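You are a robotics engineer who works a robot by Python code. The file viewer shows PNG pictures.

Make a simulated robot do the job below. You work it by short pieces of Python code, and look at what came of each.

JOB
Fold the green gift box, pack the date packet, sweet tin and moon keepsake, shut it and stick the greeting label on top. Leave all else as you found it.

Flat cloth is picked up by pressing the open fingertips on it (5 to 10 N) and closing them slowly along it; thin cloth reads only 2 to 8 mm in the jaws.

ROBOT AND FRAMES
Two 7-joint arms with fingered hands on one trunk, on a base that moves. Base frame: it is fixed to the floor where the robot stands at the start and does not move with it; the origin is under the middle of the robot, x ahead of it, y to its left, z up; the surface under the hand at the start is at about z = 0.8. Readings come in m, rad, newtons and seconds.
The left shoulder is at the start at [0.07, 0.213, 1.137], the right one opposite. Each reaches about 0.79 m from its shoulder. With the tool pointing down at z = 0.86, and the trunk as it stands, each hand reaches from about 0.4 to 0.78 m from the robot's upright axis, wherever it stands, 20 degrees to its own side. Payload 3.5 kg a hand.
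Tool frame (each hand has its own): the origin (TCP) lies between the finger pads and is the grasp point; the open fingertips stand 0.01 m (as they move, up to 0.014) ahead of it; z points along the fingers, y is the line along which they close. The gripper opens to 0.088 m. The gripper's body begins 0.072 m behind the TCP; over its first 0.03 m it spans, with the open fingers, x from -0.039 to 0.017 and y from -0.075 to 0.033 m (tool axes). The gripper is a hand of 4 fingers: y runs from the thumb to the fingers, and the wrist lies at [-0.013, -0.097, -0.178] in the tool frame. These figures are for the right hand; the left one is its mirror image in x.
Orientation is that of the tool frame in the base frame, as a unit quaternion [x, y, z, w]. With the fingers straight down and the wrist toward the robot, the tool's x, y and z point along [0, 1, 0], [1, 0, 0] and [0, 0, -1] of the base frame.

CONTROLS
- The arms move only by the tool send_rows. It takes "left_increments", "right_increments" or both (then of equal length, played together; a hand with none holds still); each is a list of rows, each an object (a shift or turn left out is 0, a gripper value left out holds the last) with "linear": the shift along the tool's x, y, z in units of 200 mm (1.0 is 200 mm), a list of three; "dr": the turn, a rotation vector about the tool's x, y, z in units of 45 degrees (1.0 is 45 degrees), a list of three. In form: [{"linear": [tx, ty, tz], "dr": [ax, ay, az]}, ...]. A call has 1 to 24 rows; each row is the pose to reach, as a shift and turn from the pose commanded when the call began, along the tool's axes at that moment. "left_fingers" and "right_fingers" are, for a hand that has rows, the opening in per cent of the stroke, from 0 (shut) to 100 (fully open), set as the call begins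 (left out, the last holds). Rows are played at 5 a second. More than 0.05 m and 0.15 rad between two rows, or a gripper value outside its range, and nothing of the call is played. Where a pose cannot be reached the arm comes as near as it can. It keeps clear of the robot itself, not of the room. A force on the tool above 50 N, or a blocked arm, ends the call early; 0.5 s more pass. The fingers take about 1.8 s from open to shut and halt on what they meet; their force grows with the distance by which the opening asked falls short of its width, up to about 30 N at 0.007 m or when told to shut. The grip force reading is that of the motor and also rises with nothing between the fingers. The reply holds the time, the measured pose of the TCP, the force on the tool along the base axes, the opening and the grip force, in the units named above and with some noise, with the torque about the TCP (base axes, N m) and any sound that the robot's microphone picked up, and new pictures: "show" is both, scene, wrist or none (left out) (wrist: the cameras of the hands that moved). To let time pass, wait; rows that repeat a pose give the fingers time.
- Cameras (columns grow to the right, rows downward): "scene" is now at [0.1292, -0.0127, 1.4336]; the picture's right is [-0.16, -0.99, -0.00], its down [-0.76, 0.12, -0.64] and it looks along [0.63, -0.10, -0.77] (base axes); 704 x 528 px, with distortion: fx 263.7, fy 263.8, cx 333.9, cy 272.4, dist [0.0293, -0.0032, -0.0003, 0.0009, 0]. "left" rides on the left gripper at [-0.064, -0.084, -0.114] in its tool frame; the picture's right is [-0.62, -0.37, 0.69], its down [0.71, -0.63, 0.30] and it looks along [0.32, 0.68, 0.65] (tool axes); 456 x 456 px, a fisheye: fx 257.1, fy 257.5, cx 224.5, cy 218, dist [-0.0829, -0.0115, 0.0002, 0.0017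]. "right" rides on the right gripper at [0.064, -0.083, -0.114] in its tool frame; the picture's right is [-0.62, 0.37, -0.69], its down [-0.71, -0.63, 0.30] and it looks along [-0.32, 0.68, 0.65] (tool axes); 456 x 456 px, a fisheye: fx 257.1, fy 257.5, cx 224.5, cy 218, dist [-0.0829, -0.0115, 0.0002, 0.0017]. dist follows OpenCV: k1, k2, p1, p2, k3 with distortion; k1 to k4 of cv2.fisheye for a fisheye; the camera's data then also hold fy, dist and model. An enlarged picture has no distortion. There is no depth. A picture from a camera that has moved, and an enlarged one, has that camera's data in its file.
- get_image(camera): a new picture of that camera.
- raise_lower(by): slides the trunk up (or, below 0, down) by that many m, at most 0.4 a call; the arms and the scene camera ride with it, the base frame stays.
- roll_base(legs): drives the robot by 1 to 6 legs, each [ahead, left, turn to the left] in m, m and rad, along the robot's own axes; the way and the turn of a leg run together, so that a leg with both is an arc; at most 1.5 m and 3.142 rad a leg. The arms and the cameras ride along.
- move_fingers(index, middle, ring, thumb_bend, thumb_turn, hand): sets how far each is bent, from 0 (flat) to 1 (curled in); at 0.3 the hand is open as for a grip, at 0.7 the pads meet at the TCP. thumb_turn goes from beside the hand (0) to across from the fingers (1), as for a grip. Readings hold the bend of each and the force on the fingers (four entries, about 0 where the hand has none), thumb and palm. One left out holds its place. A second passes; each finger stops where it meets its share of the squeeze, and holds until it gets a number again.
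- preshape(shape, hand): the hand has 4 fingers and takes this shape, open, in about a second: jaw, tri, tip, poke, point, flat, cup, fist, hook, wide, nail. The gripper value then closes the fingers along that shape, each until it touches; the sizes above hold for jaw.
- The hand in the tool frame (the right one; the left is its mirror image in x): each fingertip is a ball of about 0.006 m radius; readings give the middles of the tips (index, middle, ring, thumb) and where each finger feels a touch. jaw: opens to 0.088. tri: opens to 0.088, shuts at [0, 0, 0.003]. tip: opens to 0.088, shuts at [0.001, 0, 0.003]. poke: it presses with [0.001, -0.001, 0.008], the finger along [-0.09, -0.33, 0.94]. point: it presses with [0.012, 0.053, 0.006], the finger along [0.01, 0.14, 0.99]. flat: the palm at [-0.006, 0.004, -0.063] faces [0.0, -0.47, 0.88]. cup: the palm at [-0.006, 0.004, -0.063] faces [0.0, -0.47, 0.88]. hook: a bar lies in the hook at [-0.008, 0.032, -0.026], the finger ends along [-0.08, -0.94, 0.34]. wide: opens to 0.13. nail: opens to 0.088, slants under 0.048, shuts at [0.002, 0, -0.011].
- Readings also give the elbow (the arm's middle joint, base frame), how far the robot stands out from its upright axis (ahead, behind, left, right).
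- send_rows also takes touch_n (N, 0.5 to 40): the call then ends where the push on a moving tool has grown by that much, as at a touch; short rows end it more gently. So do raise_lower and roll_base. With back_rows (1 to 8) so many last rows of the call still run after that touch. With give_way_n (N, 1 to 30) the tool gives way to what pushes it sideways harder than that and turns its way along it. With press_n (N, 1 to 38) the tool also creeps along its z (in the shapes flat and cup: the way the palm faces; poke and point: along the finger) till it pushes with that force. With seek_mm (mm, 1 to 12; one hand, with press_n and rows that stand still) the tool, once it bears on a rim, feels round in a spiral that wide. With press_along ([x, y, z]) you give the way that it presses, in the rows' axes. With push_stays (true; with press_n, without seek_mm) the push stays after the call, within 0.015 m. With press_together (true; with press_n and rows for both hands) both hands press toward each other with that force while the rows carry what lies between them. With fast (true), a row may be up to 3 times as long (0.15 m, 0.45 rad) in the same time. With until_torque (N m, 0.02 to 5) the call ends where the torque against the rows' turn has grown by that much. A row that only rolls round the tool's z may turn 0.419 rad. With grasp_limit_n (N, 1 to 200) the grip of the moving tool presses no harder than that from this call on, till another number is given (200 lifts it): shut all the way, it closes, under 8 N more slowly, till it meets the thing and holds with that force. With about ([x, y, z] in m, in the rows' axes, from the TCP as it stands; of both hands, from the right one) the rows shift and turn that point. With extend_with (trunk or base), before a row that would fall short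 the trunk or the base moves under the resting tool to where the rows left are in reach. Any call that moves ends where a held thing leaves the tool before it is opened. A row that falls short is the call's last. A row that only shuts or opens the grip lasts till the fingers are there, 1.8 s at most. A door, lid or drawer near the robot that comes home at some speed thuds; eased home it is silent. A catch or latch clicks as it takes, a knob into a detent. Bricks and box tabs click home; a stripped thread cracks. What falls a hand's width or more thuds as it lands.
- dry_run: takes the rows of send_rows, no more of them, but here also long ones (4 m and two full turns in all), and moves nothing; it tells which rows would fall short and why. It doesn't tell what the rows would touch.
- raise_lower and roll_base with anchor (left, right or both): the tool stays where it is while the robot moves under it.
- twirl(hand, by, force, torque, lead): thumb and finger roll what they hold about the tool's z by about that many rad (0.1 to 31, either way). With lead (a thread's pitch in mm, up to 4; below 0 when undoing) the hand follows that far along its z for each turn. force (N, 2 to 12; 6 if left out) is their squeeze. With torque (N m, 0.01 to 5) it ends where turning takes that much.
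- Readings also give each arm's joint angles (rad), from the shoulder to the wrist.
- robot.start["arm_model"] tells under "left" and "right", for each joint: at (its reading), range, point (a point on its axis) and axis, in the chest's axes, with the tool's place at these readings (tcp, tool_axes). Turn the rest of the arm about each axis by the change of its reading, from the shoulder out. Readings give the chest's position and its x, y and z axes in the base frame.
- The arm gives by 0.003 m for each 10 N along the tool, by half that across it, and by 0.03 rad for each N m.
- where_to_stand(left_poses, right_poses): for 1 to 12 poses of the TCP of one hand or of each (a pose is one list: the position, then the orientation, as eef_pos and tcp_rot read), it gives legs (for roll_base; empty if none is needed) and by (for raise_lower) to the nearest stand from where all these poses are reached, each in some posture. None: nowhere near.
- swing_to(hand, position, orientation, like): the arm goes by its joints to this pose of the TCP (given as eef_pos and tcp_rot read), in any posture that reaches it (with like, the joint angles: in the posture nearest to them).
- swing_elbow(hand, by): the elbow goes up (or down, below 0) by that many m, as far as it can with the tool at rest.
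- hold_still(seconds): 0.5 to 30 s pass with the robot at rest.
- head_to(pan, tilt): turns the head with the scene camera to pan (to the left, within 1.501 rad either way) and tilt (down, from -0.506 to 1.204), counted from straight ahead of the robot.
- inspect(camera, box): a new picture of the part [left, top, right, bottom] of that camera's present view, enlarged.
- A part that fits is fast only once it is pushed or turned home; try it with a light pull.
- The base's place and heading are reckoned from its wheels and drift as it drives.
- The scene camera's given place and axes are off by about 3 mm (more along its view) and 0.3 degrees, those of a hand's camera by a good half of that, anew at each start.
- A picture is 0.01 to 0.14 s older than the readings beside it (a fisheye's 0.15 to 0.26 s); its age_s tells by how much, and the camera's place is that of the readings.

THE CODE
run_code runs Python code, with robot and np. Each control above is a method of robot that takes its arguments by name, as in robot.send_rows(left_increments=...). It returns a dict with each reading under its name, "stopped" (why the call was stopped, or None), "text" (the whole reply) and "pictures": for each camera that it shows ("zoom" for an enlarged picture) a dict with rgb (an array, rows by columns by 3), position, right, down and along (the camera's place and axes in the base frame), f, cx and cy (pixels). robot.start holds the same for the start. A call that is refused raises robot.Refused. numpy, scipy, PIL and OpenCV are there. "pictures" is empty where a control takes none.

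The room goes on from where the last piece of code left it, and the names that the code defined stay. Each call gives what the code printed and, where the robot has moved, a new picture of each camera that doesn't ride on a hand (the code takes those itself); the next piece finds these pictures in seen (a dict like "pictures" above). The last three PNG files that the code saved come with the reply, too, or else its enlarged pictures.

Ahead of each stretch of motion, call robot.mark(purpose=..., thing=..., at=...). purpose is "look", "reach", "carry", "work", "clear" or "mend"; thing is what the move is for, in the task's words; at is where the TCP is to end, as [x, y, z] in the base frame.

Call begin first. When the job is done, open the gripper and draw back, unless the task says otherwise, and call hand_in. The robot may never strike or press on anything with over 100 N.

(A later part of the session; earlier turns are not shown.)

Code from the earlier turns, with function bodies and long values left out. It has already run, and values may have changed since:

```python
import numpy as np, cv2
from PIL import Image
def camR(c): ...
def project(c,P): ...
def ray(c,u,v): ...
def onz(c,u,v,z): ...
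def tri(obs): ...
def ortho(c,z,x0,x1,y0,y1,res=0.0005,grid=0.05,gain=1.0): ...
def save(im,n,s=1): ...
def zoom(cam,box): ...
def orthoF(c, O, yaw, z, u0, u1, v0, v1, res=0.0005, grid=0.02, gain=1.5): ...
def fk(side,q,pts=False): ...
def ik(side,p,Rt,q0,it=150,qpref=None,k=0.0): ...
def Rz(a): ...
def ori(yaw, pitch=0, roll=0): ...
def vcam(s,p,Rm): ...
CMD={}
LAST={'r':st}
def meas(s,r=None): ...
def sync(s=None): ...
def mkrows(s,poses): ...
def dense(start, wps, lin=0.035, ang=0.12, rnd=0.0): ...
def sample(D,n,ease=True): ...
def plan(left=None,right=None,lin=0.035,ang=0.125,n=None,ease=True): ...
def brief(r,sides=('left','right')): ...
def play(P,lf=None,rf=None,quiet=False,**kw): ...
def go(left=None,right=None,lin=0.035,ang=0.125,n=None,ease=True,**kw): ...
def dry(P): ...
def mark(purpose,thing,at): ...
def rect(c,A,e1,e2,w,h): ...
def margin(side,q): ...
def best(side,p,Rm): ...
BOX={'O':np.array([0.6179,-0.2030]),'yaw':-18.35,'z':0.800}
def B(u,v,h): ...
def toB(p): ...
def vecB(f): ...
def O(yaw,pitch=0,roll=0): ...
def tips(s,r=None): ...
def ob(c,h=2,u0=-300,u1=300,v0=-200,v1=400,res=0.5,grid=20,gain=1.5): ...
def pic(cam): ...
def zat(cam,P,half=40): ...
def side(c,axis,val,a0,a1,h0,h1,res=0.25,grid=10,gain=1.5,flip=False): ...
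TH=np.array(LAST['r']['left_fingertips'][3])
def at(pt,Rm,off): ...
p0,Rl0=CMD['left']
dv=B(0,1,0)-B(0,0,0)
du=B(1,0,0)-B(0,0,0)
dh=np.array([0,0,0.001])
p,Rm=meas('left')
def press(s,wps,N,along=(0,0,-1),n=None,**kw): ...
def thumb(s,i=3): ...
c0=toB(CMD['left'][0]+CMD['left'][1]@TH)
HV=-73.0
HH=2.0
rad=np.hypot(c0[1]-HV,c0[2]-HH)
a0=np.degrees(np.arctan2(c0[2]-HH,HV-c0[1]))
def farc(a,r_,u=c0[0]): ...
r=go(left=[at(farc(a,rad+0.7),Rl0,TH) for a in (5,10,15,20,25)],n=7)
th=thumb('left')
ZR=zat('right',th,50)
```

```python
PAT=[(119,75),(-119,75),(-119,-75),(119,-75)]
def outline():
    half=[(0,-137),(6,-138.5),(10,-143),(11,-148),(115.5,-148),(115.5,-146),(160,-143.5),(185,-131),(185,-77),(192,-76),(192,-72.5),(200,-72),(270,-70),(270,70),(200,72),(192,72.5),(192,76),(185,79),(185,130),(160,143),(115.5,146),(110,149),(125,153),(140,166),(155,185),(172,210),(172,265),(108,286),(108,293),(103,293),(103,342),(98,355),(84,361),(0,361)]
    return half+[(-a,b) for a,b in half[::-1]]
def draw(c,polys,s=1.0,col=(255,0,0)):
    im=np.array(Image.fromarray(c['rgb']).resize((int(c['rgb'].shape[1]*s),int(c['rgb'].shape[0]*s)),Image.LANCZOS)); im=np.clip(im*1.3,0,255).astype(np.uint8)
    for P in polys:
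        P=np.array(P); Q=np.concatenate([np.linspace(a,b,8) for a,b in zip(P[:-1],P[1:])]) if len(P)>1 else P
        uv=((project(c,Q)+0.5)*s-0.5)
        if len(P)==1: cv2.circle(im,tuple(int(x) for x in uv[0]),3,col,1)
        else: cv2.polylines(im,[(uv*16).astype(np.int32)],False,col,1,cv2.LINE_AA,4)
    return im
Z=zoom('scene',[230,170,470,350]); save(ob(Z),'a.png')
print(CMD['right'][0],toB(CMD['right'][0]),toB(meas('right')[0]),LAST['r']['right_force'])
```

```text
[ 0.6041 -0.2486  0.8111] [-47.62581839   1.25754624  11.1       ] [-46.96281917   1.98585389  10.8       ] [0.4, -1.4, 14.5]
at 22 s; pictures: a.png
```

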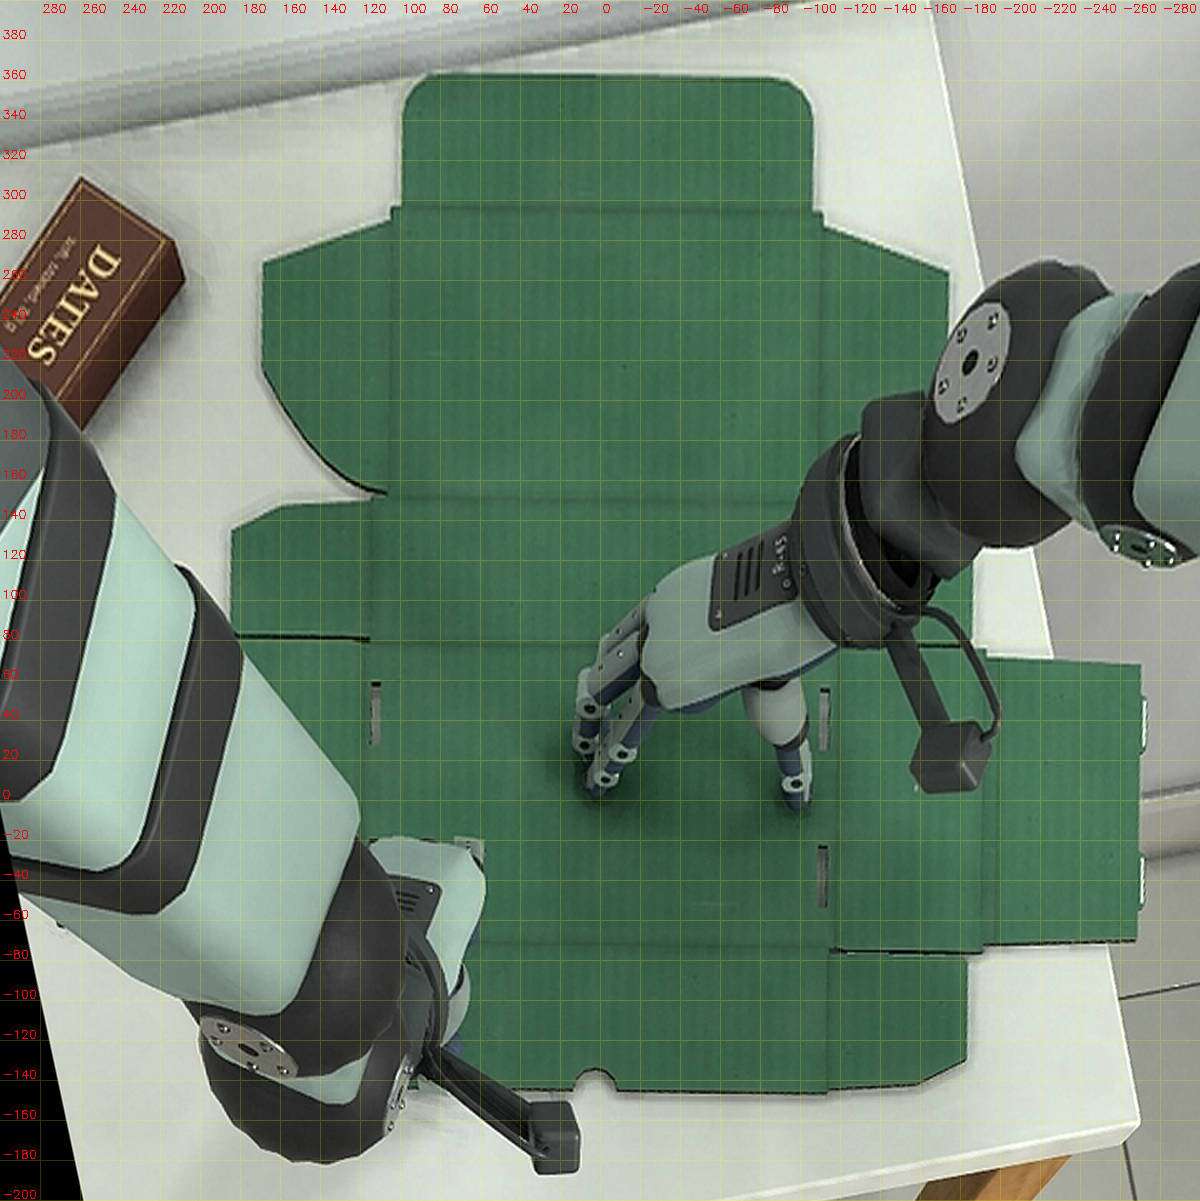

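```python
PRn=(CMD['right'][0]+du*-68+dv*-87, Rz(0.8)@O(85,1.2))
CMD['right']=(CMD['right'][0],O(85,1.2))
mark('carry','green gift box',PRn[0])
P=plan(right=[PRn],lin=0.018); 
r=press('right',[PRn],18,n=9,push_stays=True); print(tips('right'))
Z=zoom('scene',[250,185,490,365]); save(ob(Z,u0=-370,u1=230,v0=-290,v1=310),'a.png')
```

```text
t 24.4 stopped: None
  right p [ 0.5038 -0.2843  0.8115] err mm [3.7 1.5 0.4] deg 0.9 F [6.7, 0.9, 19.3] open 0.0779 ff [0.0, 6.2, 0.0, 0.0, 12.2, 0.1] q [1.99, 0.33, 0.25, 1.66, -0.33, -0.39, -1.57]
  * right_still pressing with 18
  * right_touch [None, [-0.0066, 0.0528, 0.0098], None, [0.0043, -0.0495, 0.007]]
  * right joints allow a turn about the tool's z of [5.061, -2.094]
[[ -64.   -83.8   10.1]
 [ -64.4  -69.7    9.3]
 [ -64.4  -56.5   13.2]
 [-159.   -88.    10. ]]
at 25 s; pictures: scene, a.png
```

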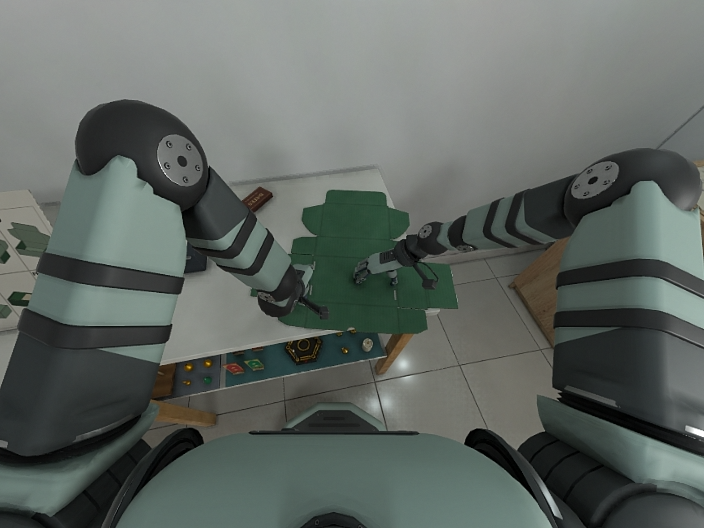

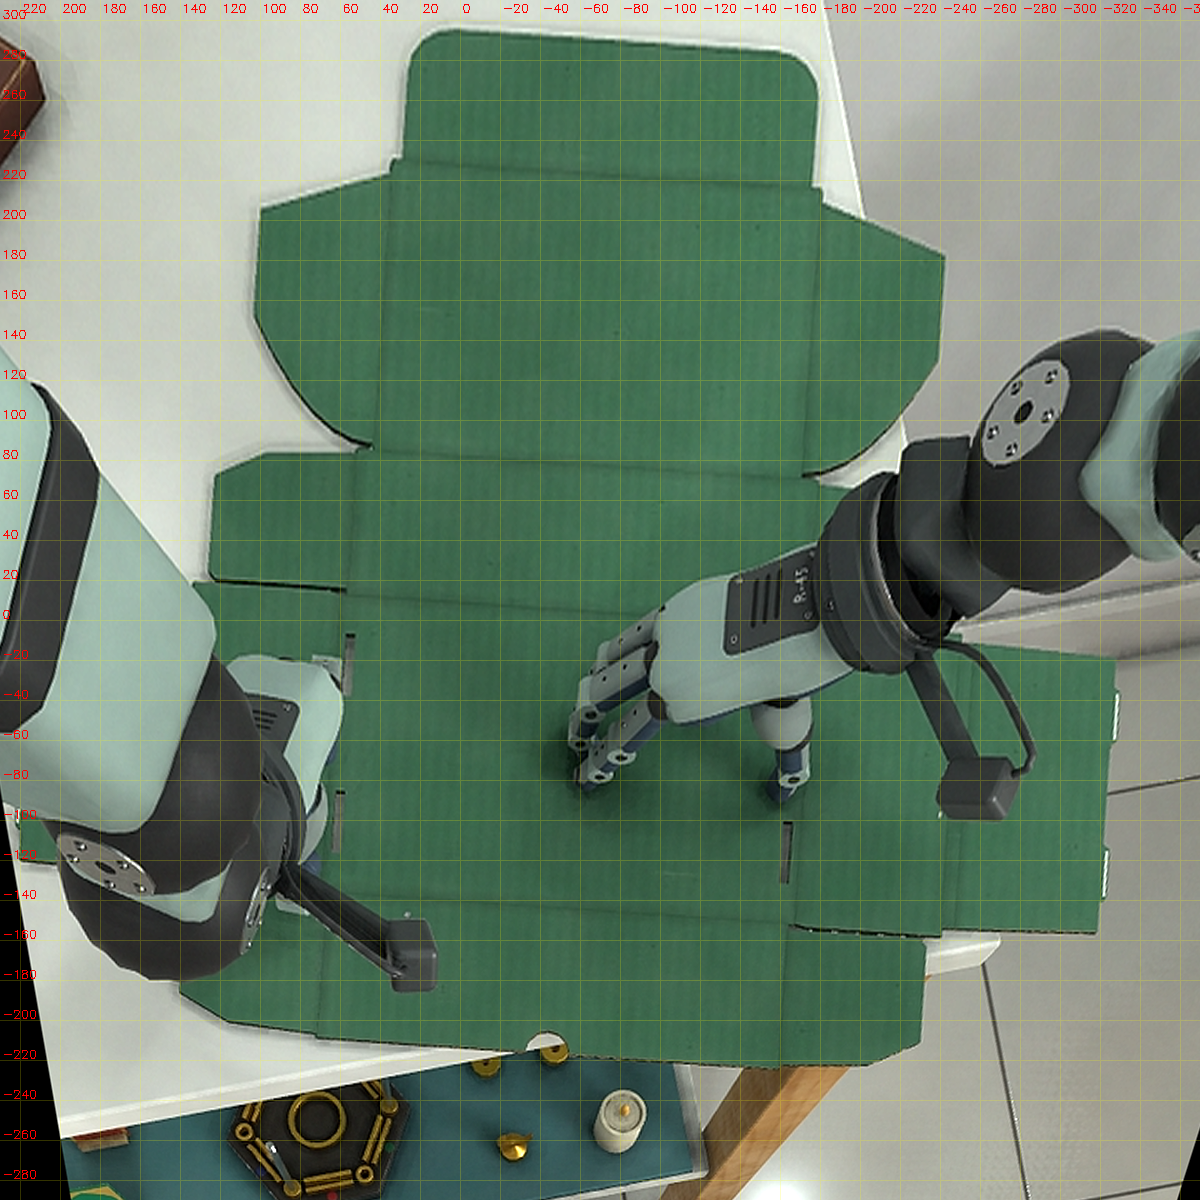

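```python
TABLE={'FR':B(-269,-160,0),'front2':B(200,-251,0),'BR':B(-176,310,0)}
def shiftbox(u,v,dyaw):
    global du,dv
    BOX['O']=B(u,v,0)[:2]; BOX['yaw']+=dyaw; dv=B(0,1,0)-B(0,0,0); du=B(1,0,0)-B(0,0,0); print(BOX)
shiftbox(-53.1,-69.3,-3.9)
print({k:toB(v).round() for k,v in TABLE.items()})
save(draw(Z,[[B(a,b,2.5) for a,b in outline()]],1.6),'a.png')
def chest(r=None):
    r=r or LAST['r']; return np.array(r['chest position']),np.array(r['chest axes']).T
def feas(s,pose,dz=0,fw=0):
    c,A=chest(); c=c+np.array([0,0,dz])+A[:,0]*fw
    b=best(s,A.T@(pose[0]-c),A.T@pose[1])
    return None if b is None else (round(float(b[0]),2),b[1].round(2).tolist(),toB(c+A@fk(s,b[1],True)[2][3]).round().tolist())
THR=TH*np.array([-1,1,1])
print(toB(chest()[0]))
for yaw in (25,35,50,65):
    print(yaw,feas('right',at(B(-85,-160,-9),O(yaw,26),THR)),feas('right',at(B(-85,-40,60),O(yaw,5),THR)))
print(feas('left',(B(45,5,0),O(-85))),feas('left',(B(45,-35,0),O(-85))))
for yaw,pit in ((30,26),(50,26),(70,26),(50,50)):
    print('dust',yaw,pit,feas('right',at(B(-160,207,-9),O(yaw,pit),THR)),feas('right',at(B(-160,207,-9),O(yaw,pit),THR),dz=-0.1))
```

```text
{'O': array([ 0.53540684, -0.23158284]), 'yaw': -22.25, 'z': 0.8}
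{'FR': array([-222.,  -76.,    0.]), 'front2': array([ 240., -198.,    0.]), 'BR': array([-97., 387.,   0.])}
[  18.62705918 -495.55902585  336.3       ]
25 None (0.37, [1.75, 0.8, 1.1, 2.14, 0.69, 0.63, -0.84], [-368.0, -179.0, 363.0])
35 (0.14, [0.85, 1.06, 1.04, 2.37, -0.89, 0.6, -2.52], [-427.0, -284.0, 217.0]) (0.4, [1.73, 0.86, 1.1, 2.12, 0.58, 0.5, -1.09], [-381.0, -189.0, 357.0])
50 (0.2, [1.25, 1.1, 0.74, 2.32, -0.61, 0.38, -2.28], [-434.0, -262.0, 270.0]) (0.46, [1.73, 0.89, 1.08, 2.06, 0.48, 0.27, -1.38], [-388.0, -196.0, 357.0])
65 (0.29, [1.65, 0.89, 0.29, 2.23, -0.68, 0.14, -2.13], [-400.0, -206.0, 325.0]) (0.54, [1.76, 0.88, 1.05, 1.98, 0.44, 0.02, -1.6], [-386.0, -194.0, 361.0])
(0.67, [1.69, 0.26, 0.9, 1.39, 0.31, -0.41, -1.76], [310.0, -156.0, 352.0]) (0.75, [1.7, 0.35, 0.94, 1.59, 0.34, -0.27, -1.76], [333.0, -163.0, 356.0])
dust 30 26 (0.82, [1.33, 0.54, 1.08, 0.85, -0.16, -0.12, -1.38], [-302.0, -151.0, 260.0]) (1.08, [1.59, 0.68, 1.09, 1.14, 0.04, -0.05, -1.37], [-338.0, -158.0, 227.0])
dust 50 26 (0.16, [1.19, 0.3, 1.34, 0.2, -0.0, -0.82, -1.72], [-231.0, -143.0, 224.0]) (0.78, [1.52, 0.58, 1.09, 0.81, -0.04, -0.58, -1.5], [-313.0, -146.0, 211.0])
dust 70 26 None None
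dust 50 50 None (0.66, [1.22, 0.61, 1.34, 0.69, -0.54, -0.65, -1.44], [-318.0, -164.0, 143.0])
at 25 s; pictures: a.png
```

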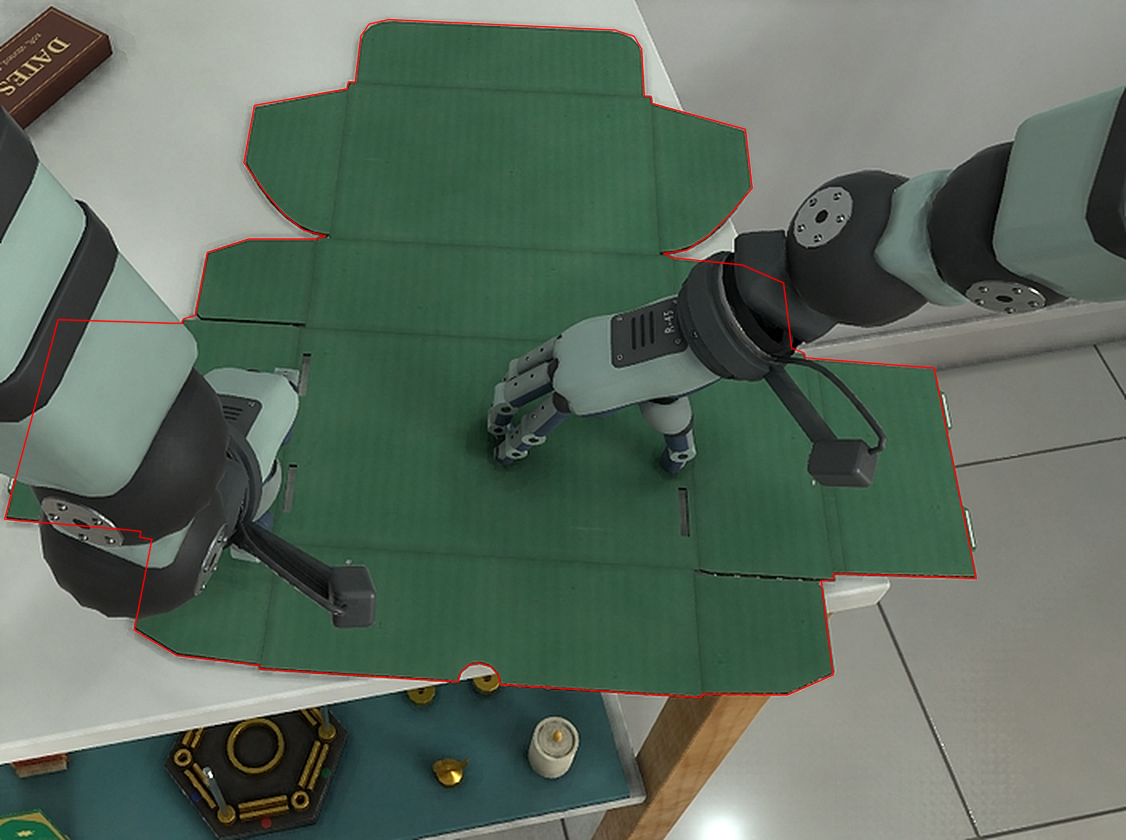

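```python
def shape(s,name):
    r=robot.preshape(shape=name,hand=s); LAST['r']=r; print(s,name,r[s+'_fingertips'],r[s+'_opening']); return r
PLh=(B(48,5,16),O(-87))
Rr=O(45,24); PRf=at(B(-100,-168,-2),Rr,THR)
mark('reach','base and front wall of the gift box',PLh[0])
shape('left','wide')
P=plan(left=[(B(90,-10,45),O(-50)),PLh],right=[(CMD['right'][0]+dh*25+dv*-8,O(85,3)),at(B(-100,-150,35),O(55,20),THR),PRf]); print(len(P['left'])); dry(P)
```

```text
left wide [[-0.0048, 0.0688, -0.0118], [0.0106, 0.0674, -0.0092], [0.0231, 0.0665, -0.0114], [-0.0004, -0.0688, -0.0099]] 0.1266
13
every row is in reach
left fingertips at the last pose, as now bent (base frame): [[0.531, -0.253, 0.829], [0.545, -0.258, 0.827], [0.557, -0.263, 0.829], [0.582, -0.123, 0.828]]
right fingertips at the last pose, as now bent (base frame): [[0.406, -0.229, 0.812], [0.413, -0.241, 0.812], [0.417, -0.254, 0.815], [0.328, -0.265, 0.775]]
at 26 s; pictures: scene
```

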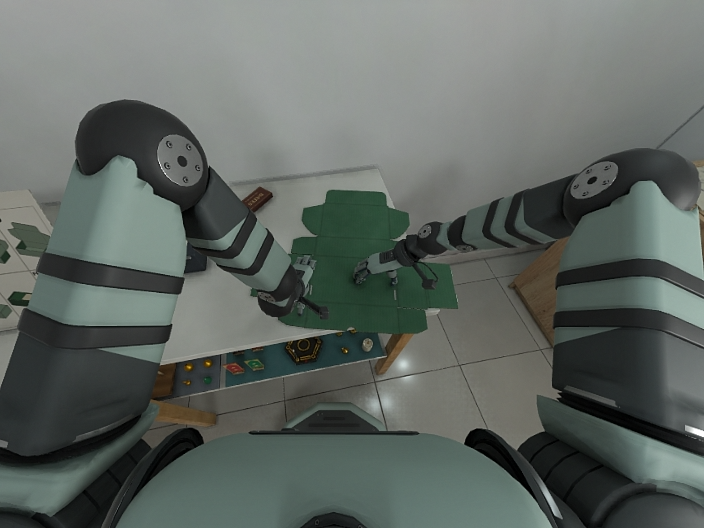

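```python
PLh=(B(42,5,5),O(-87)); PRf=at(B(-103,-165,6),Rr,THR)
r=go(left=[(B(90,-10,40),O(-50)),PLh],right=[(CMD['right'][0]+dh*25+dv*-8,O(85,3)),at(B(-100,-150,35),O(55,20),THR),PRf])
mark('work','hold the box base down',B(42,5,-1))
r=press('left',[(B(42,5,0),O(-87))],22,n=6,push_stays=True); print(tips('left'),r['left_fingertips'])
mark('reach','front wall of the gift box',at(B(-86,-143,-9),Rr,THR)[0])
shape('right','nail')
r=go(right=[at(B(-102,-163,-8),Rr,THR)],rf=45,n=6); print(tips('right'),r['right_fingertips'])
save(zat('left',thumb('right'),60),'a.png',2); save(zat('right',thumb('right'),80),'b.png',2)
```

```text
t 31.4 stopped: None
  left p [ 0.5557 -0.1956  0.8042] err mm [-0.2 -1.  -0.8] deg 0.5 F [0.4, 0.5, -0.5] open 0.1295 ff [0.0, 0.0, 0.0, 0.0, 0.0, 0.0] q [1.9, -0.07, 0.22, 1.37, -0.5, -0.4, -1.22]
  right p [ 0.3678 -0.2548  0.8034] err mm [-1.9 -0.7 -3.7] deg 0.2 F [0.0, -0.5, -0.3] open 0.0831 ff [0.0, 0.0, 0.0, 0.1, 0.0, 0.0] q [1.55, 0.92, 0.25, 2.4, -0.98, 0.48, -2.28]
  * left joints allow a turn about the tool's z of [1.222, -1.92]
  * right joints allow a turn about the tool's z of [0.524, -2.443]
t 33.1 stopped: None
  left p [ 0.5582 -0.1952  0.7942] err mm [ 2.3 -0.6 -5.8] deg 1.0 F [-1.0, 5.8, 25.2] open 0.1293 ff [1.4, 12.7, 0.0, 0.0, 10.7, 0.0] q [1.85, -0.06, 0.21, 1.33, -0.51, -0.39, -1.24]
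  * left_still pressing with 22
  * left_touch [[-0.0055, 0.0712, -0.0086], [0.0069, 0.0763, -0.0072], None, [-0.0013, -0.0713, -0.0099]]
  * left joints allow a turn about the tool's z of [1.047, -2.443]
[[-27.9   4.6   7.6]
 [-29.8  19.1   8.6]
 [-26.5  33.2  10.3]
 [113.4   2.5   7. ]] [[-0.0065, 0.0701, -0.0124], [0.0079, 0.0728, -0.0132], [0.0222, 0.0704, -0.0149], [-0.0008, -0.071, -0.0139]]
right nail [[0.0013, 0.0493, 0.0022], [-0.0081, -0.0037, -0.0379], [-0.0207, -0.0064, -0.0409], [0.0007, -0.0502, 0.0007]] 0.0833
t 36.5 stopped: None
  right p [ 0.3697 -0.2544  0.7892] err mm [-2.2 -0.5 -3.9] deg 0.2 F [-1.6, -1.1, 3.4] open 0.0406 ff [2.8, 0.0, 0.1, 0.0, 0.0, 0.0] q [1.49, 0.89, 0.28, 2.34, -1.0, 0.47, -2.25]
  * left_still pressing with 22
  * left_touch [None, [0.0067, 0.0753, -0.006], None, [-0.0001, -0.0711, -0.0089]]
  * right_touch [[0.0029, 0.0237, -0.0042], None, None, None]
  * right joints allow a turn about the tool's z of [0.524, -2.443]
[[ -69.4 -131.7    9.9]
 [-102.3 -153.    24.4]
 [-115.2 -146.2   28.6]
 [-104.4 -165.4  -10.3]] [[0.0011, 0.0262, -0.011], [-0.0072, -0.003, -0.0398], [-0.0211, -0.0052, -0.0455], [0.0, -0.0264, -0.0123]]
at 36 s; pictures: scene, a.png, b.png
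```

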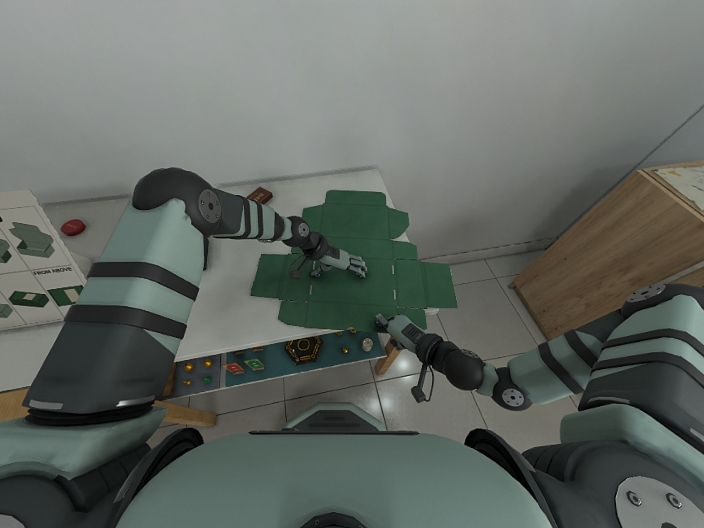

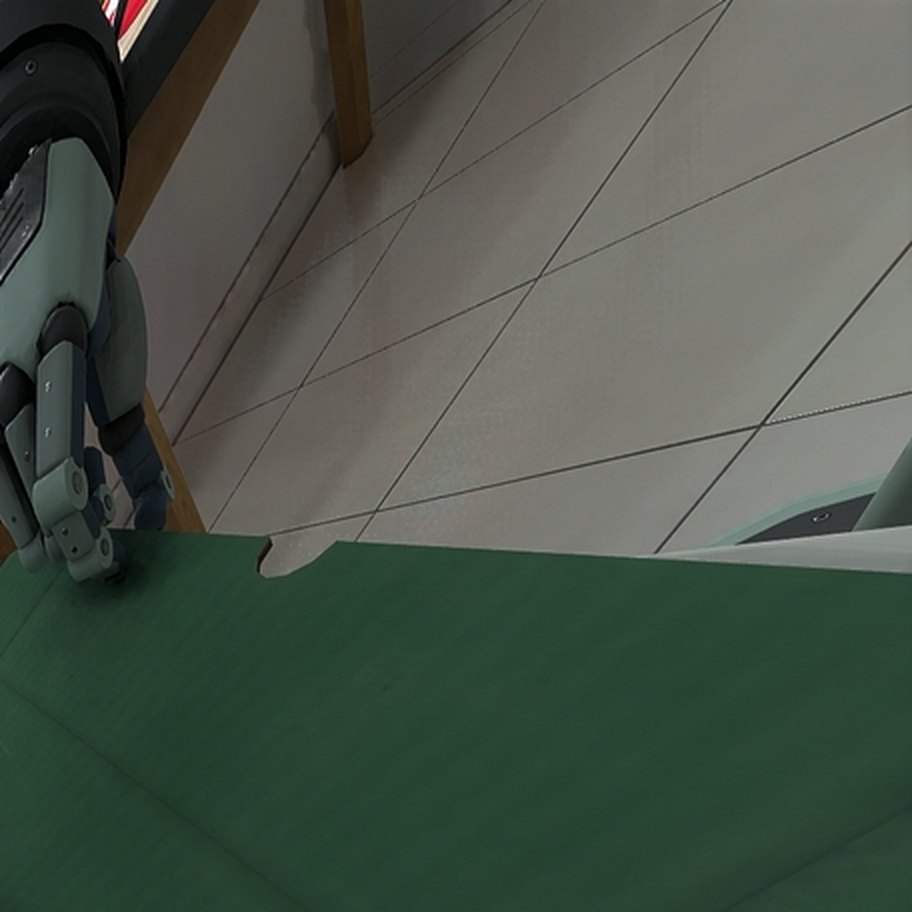

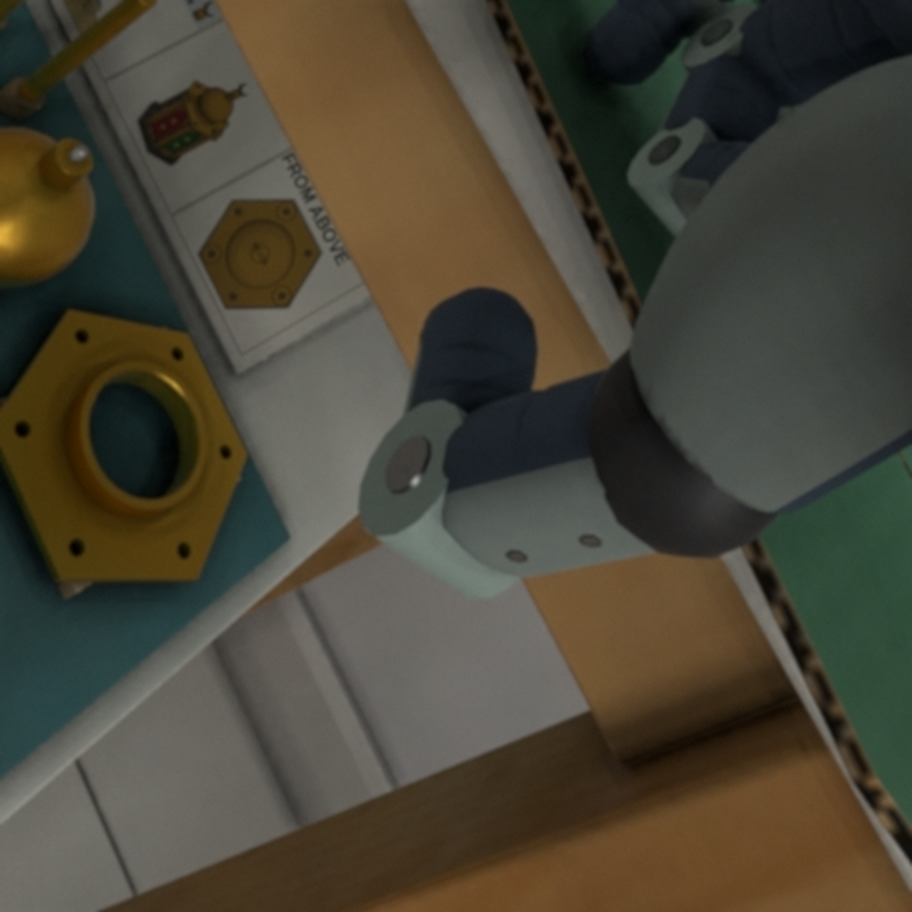

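```python
def fix(s):
    p,Rm=meas(s); f=np.array(LAST['r'][s+'_force']); f=np.where(abs(f)>1.2,f,0)
    CMD[s]=(p-f*0.00025,CMD[s][1])
fix('right'); THR=np.array([0,-0.0264,-0.0123])
def fw(th,s_,u,off=7.5):
    t=np.radians(th); return B(u,-75-s_*np.cos(t)-off*np.sin(t),1.5+s_*np.sin(t)-off*np.cos(t))
mark('work','front wall of the gift box',at(fw(45,64,-88),O(45,22),THR)[0])
W=[at(B(-98,-158,-8.5),O(45,27),THR),at(B(-88,-143,-8),O(45,27),THR)]+[at(fw(a,s_,-88),O(45,p_),THR) for a,s_,p_ in ((3,68,27),(15,67,26),(30,65,24),(45,64,22))]
r=go(right=W,lin=0.009); print(tips('right'),vecB(r['right_force']),r['right_fingertips'][3])
save(pic('left'),'a.png',2); Z=zoom('scene',[250,185,490,365]); save(Z,'b.png',1.5)
```

```text
t 39.2 stopped: None
  right p [ 0.4131 -0.2553  0.8378] err mm [ 0.4 -1.1 -2.1] deg 0.4 F [-3.6, -1.0, -3.8] open 0.0416 ff [0.0, 0.0, 0.0, 0.0, 4.7, 0.0] q [1.84, 0.84, 0.26, 2.4, -0.7, 0.59, -1.92]
  * left_still pressing with 22
  * left_touch [None, [0.0082, 0.075, -0.0063], None, [0.0001, -0.0709, -0.0091]]
  * right_touch [None, None, None, [0.0005, -0.0229, -0.014]]
  * right joints allow a turn about the tool's z of [0.524, -2.618]
[[ -53.3  -90.6   58.1]
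 [ -85.9 -111.7   73.5]
 [ -98.8 -104.8   77.9]
 [ -87.6 -126.6   39.4]] [-2.28867553 -2.9532972  -3.8       ] [0.002, -0.0268, -0.0126]
at 39 s; pictures: scene, a.png, b.png
```

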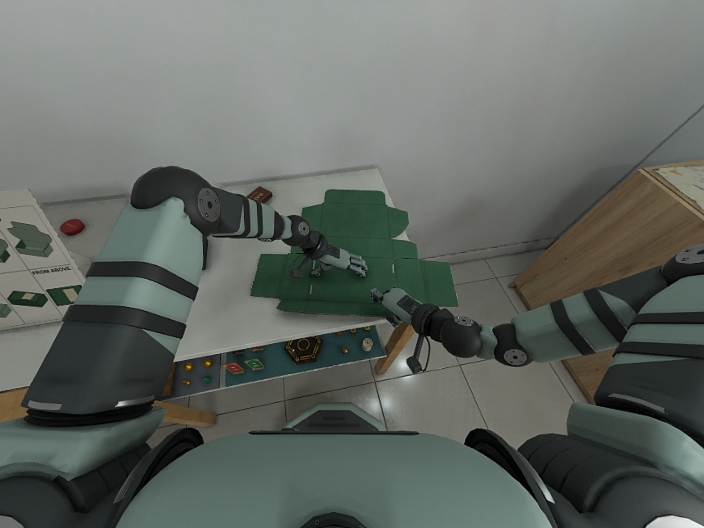

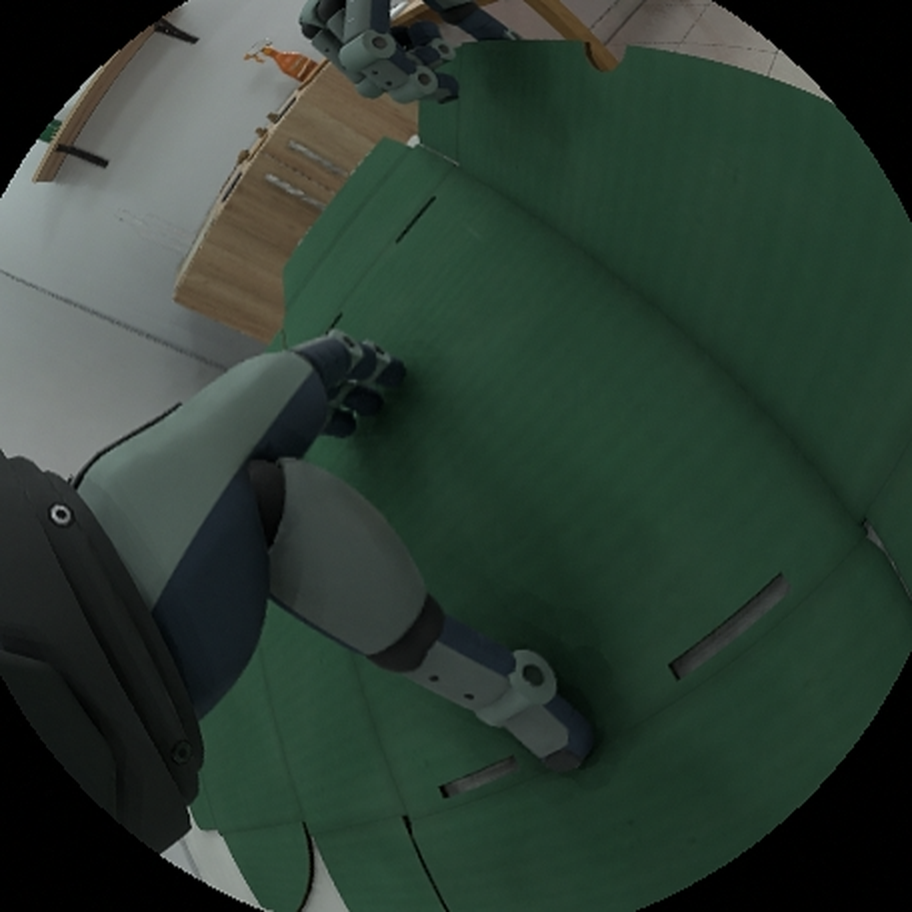

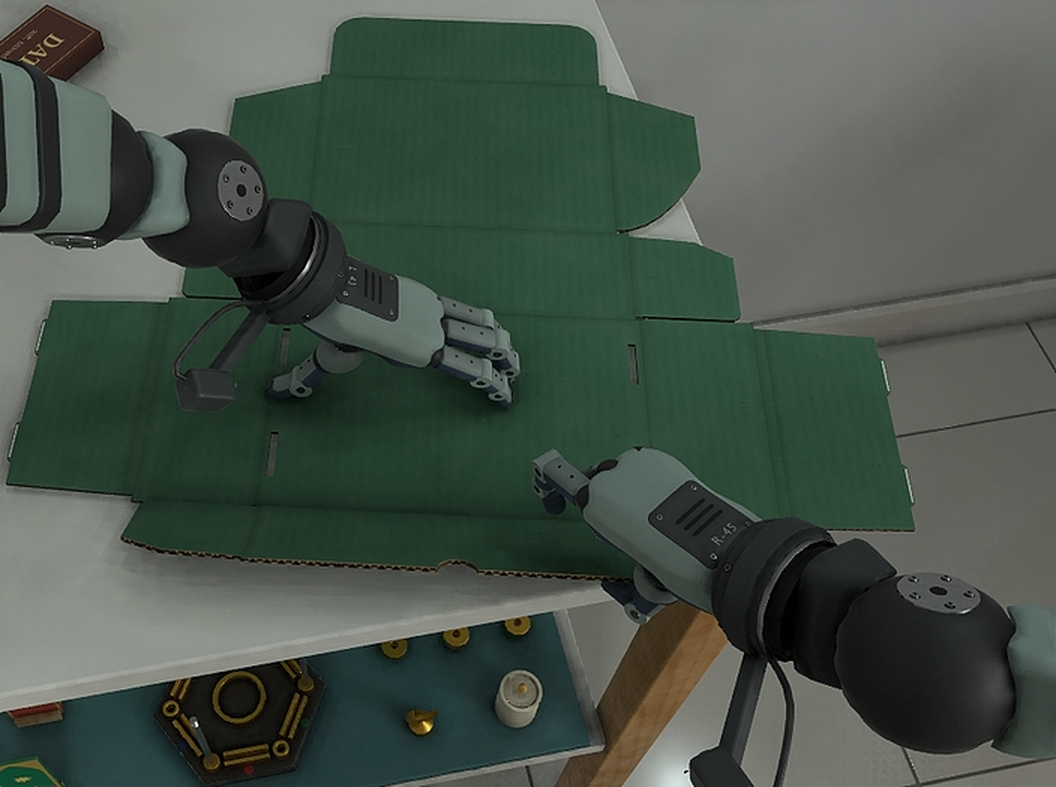

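```python
W=[at(fw(a,63,-88),O(45,p_),THR) for a,p_ in ((60,19),(75,16),(90,13),(105,10),(121,7))]
mark('work','front wall of the gift box',W[-1][0])
r=go(right=W,lin=0.011); print(tips('right'),vecB(r['right_force']),r['right_fingertips'][3])
Z=zoom('scene',[250,185,490,365]); 
def wallpoly(th,front=True):
    t=np.radians(th); pts=[(-185,2),(-185,56),(-160,68.5),(-115.5,71),(-115.5,73),(-11,73),(0,62),(11,73),(115.5,73),(115.5,71),(160,68.5),(185,56),(185,2)]
    sg=-1 if front else 1
    return [B(a,sg*(75+s_*np.cos(t)),1.5+s_*np.sin(t)) for a,s_ in pts]
save(draw(Z,[wallpoly(120),[B(a,b,2.5) for a,b in outline()]],1.6),'a.png')
```

```text
t 41.3 stopped: None
  right p [ 0.4805 -0.2821  0.8506] err mm [-1.8  1.7  0.2] deg 0.1 F [-2.7, 3.5, 0.3] open 0.0414 ff [0.1, 0.1, 0.0, 0.1, 3.8, 0.1] q [2.18, 0.48, 0.29, 2.15, -0.15, 0.37, -1.09]
  * left_still pressing with 22
  * left_touch [None, [0.0069, 0.075, -0.0058], None, [0.0, -0.0708, -0.009]]
  * right_touch [None, None, None, [0.0026, -0.0228, -0.0045]]
  * right joints allow a turn about the tool's z of [4.538, -2.793]
[[-49.3 -15.   64.9]
 [-78.1 -32.1  89.8]
 [-90.  -24.4  95.2]
 [-83.5 -55.3  59.5]] [ 2.2170405  -3.82422952  0.3       ] [0.0054, -0.0267, -0.0122]
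at 41 s; pictures: scene, a.png
```

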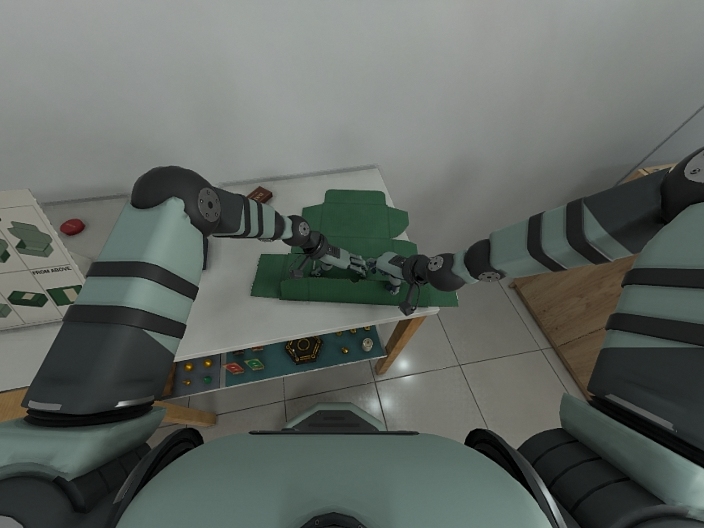

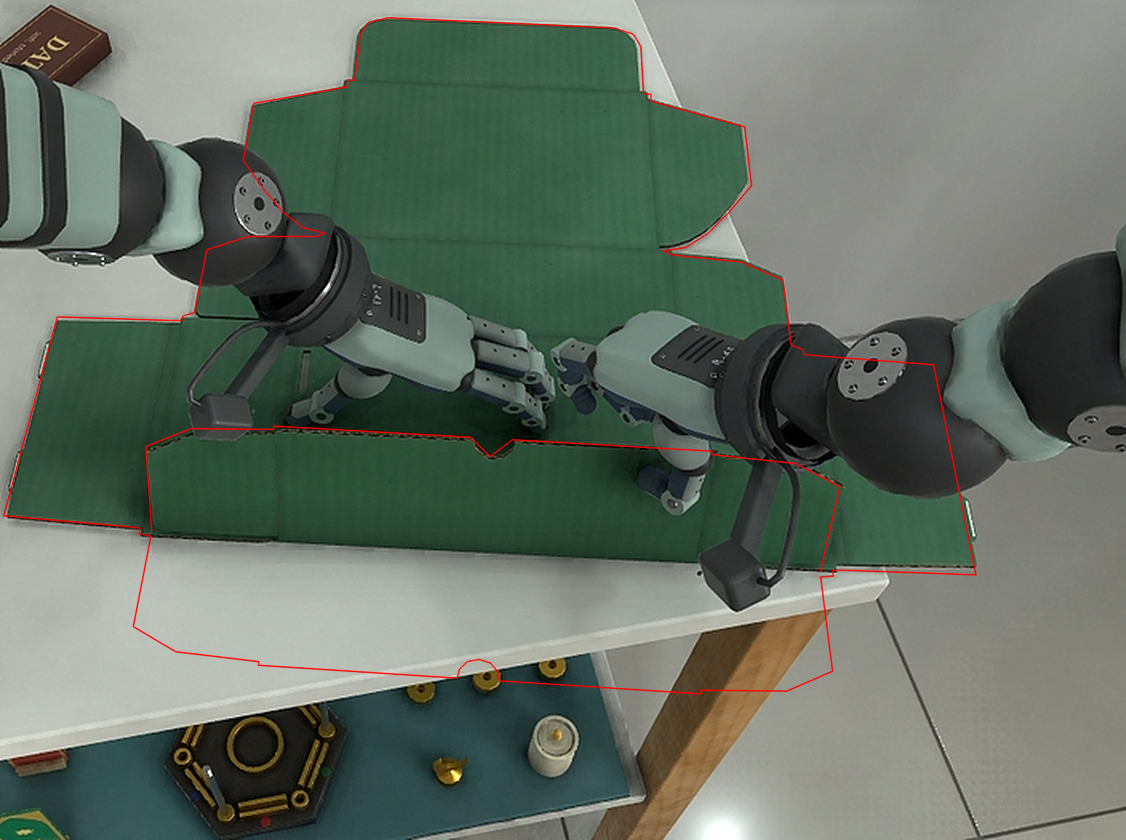

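```python
W=[at(fw(a,63,-88),O(45,p_),THR) for a,p_ in ((105,8),(90,9),(72,10))]
mark('clear','front wall of the gift box',W[-1][0])
r=go(right=W,lin=0.014); print(tips('right'),vecB(r['right_force']),r['right_fingertips'][3])
Z=zoom('scene',[260,230,440,365]); 
save(draw(Z,[wallpoly(70),wallpoly(80),wallpoly(90),wallpoly(100)],1.6),'a.png'); save(pic('left'),'b.png',2)
```

```text
t 43.0 stopped: None
  right p [ 0.4346 -0.2647  0.8499] err mm [ 0.6 -1.  -1.7] deg 0.4 F [-0.5, -0.4, 0.1] open 0.0418 ff [0.1, 0.0, 0.1, 0.0, 0.5, 0.1] q [2.17, 0.57, 0.25, 2.34, -0.25, 0.55, -1.26]
  * left_still pressing with 22
  * left_touch [None, [0.0066, 0.0754, -0.0061], None, [-0.0001, -0.072, -0.0089]]
  * right_touch [None, None, None, [0.0001, -0.0229, -0.0142]]
  * right joints allow a turn about the tool's z of [0.349, -2.618]
[[ -51.2  -64.5   65.4]
 [ -80.9  -82.6   88.6]
 [ -93.   -75.    93.8]
 [ -86.7 -103.5   57.2]] [-0.55954051 -0.31131081  0.1       ] [0.0033, -0.0271, -0.0121]
at 43 s; pictures: scene, a.png, b.png
```

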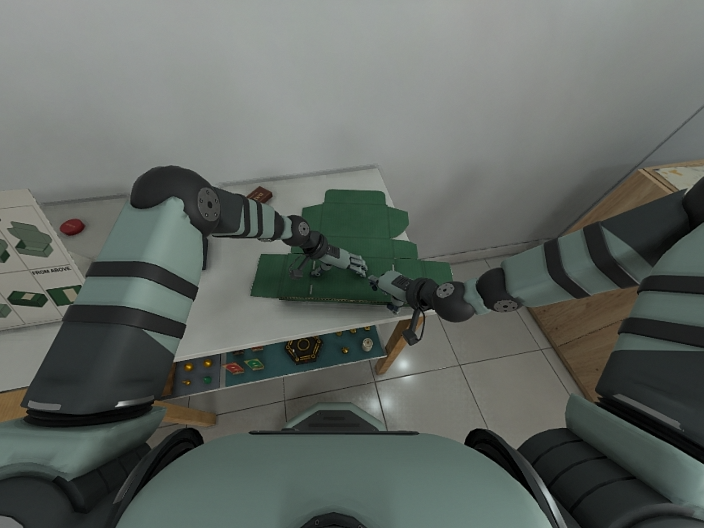

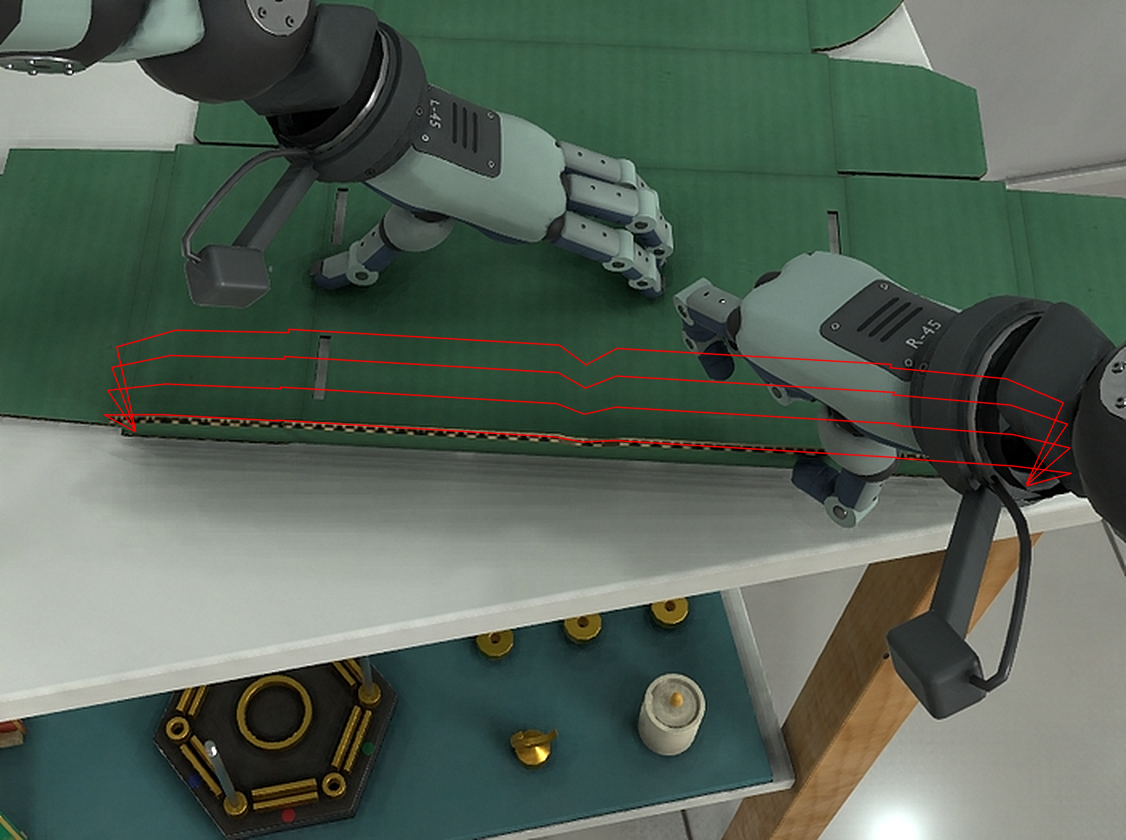

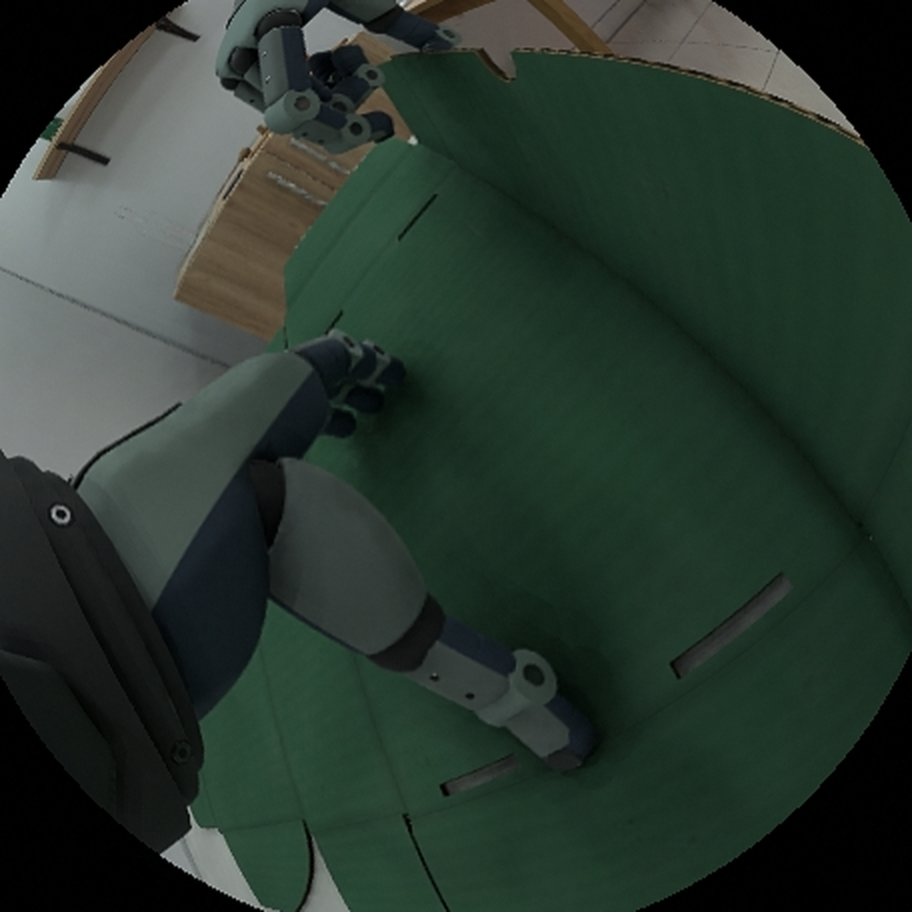

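```python
W=[at(fw(a,s_,u_),O(y_,p_),THR) for a,s_,u_,y_,p_ in ((90,63,-90,43,9),(110,63,-93,40,7),(130,62,-96,37,6),(145,61,-98,35,6),(157,60,-99,34,6))]
mark('work','front wall of the gift box',W[-1][0])
r=go(right=W,lin=0.016); print(tips('right'),vecB(r['right_force']),r['right_fingertips'][3])
Z=zoom('scene',[260,230,440,365]); save(draw(Z,[wallpoly(155)],1.6),'a.png')
W=[at(fw(a,s_,u_),O(y_,p_),THR) for a,s_,u_,y_,p_ in ((140,61,-98,35,6),(120,63,-98,35,6),(100,64,-98,35,7),(72,66,-98,37,8))]
mark('clear','front wall of the gift box',W[-1][0])
r=go(right=W,lin=0.02); print(tips('right'),vecB(r['right_force']),r['right_fingertips'][3])
Z=zoom('scene',[260,230,440,365]); 
save(draw(Z,[wallpoly(70),wallpoly(80),wallpoly(90),wallpoly(100)],1.6),'b.png')
```

```text
t 45.1 stopped: None
  right p [ 0.4997 -0.304   0.8329] err mm [-4.2  5.  10.5] deg 0.4 F [-13.6, 6.9, 24.3] open 0.0407 ff [0.0, 0.0, 0.1, 0.1, 28.2, 0.1] q [2.11, 0.43, 0.32, 2.05, -0.06, 0.45, -0.88]
  * left_still pressing with 22
  * left_touch [None, [0.0086, 0.0746, -0.0061], None, [0.0006, -0.0702, -0.0094]]
  * right_touch [None, None, None, [0.0025, -0.024, -0.0052]]
  * right joints allow a turn about the tool's z of [4.538, -3.142]
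[[ -65.8   14.6   46.7]
 [ -90.6   -7.4   72.2]
 [-103.7   -2.    77.5]
 [ -92.1  -32.3   42.9]] [  1.23660828 -15.20002631  24.3       ] [0.0052, -0.0274, -0.0129]
t 46.7 stopped: None
  right p [ 0.4305 -0.2779  0.8534] err mm [ 0.2 -1.5 -0. ] deg 0.5 F [0.2, 0.7, 0.1] open 0.0406 ff [0.1, 0.0, 0.0, 0.0, 0.0, 0.0] q [2.2, 0.54, 0.26, 2.38, -0.14, 0.66, -1.07]
  * left_still pressing with 22
  * left_touch [None, [0.0071, 0.0746, -0.0067], None, [-0.0008, -0.0712, -0.0092]]
  * right joints allow a turn about the tool's z of [0.175, -2.793]
[[ -67.   -60.6   68.1]
 [ -93.2  -82.2   92.4]
 [-106.1  -76.3   97.9]
 [ -99.1 -101.8   61.8]] [ 0.72360808 -0.07994593  0.1       ] [0.0, -0.0263, -0.0122]
at 47 s; pictures: scene, a.png, b.png
```

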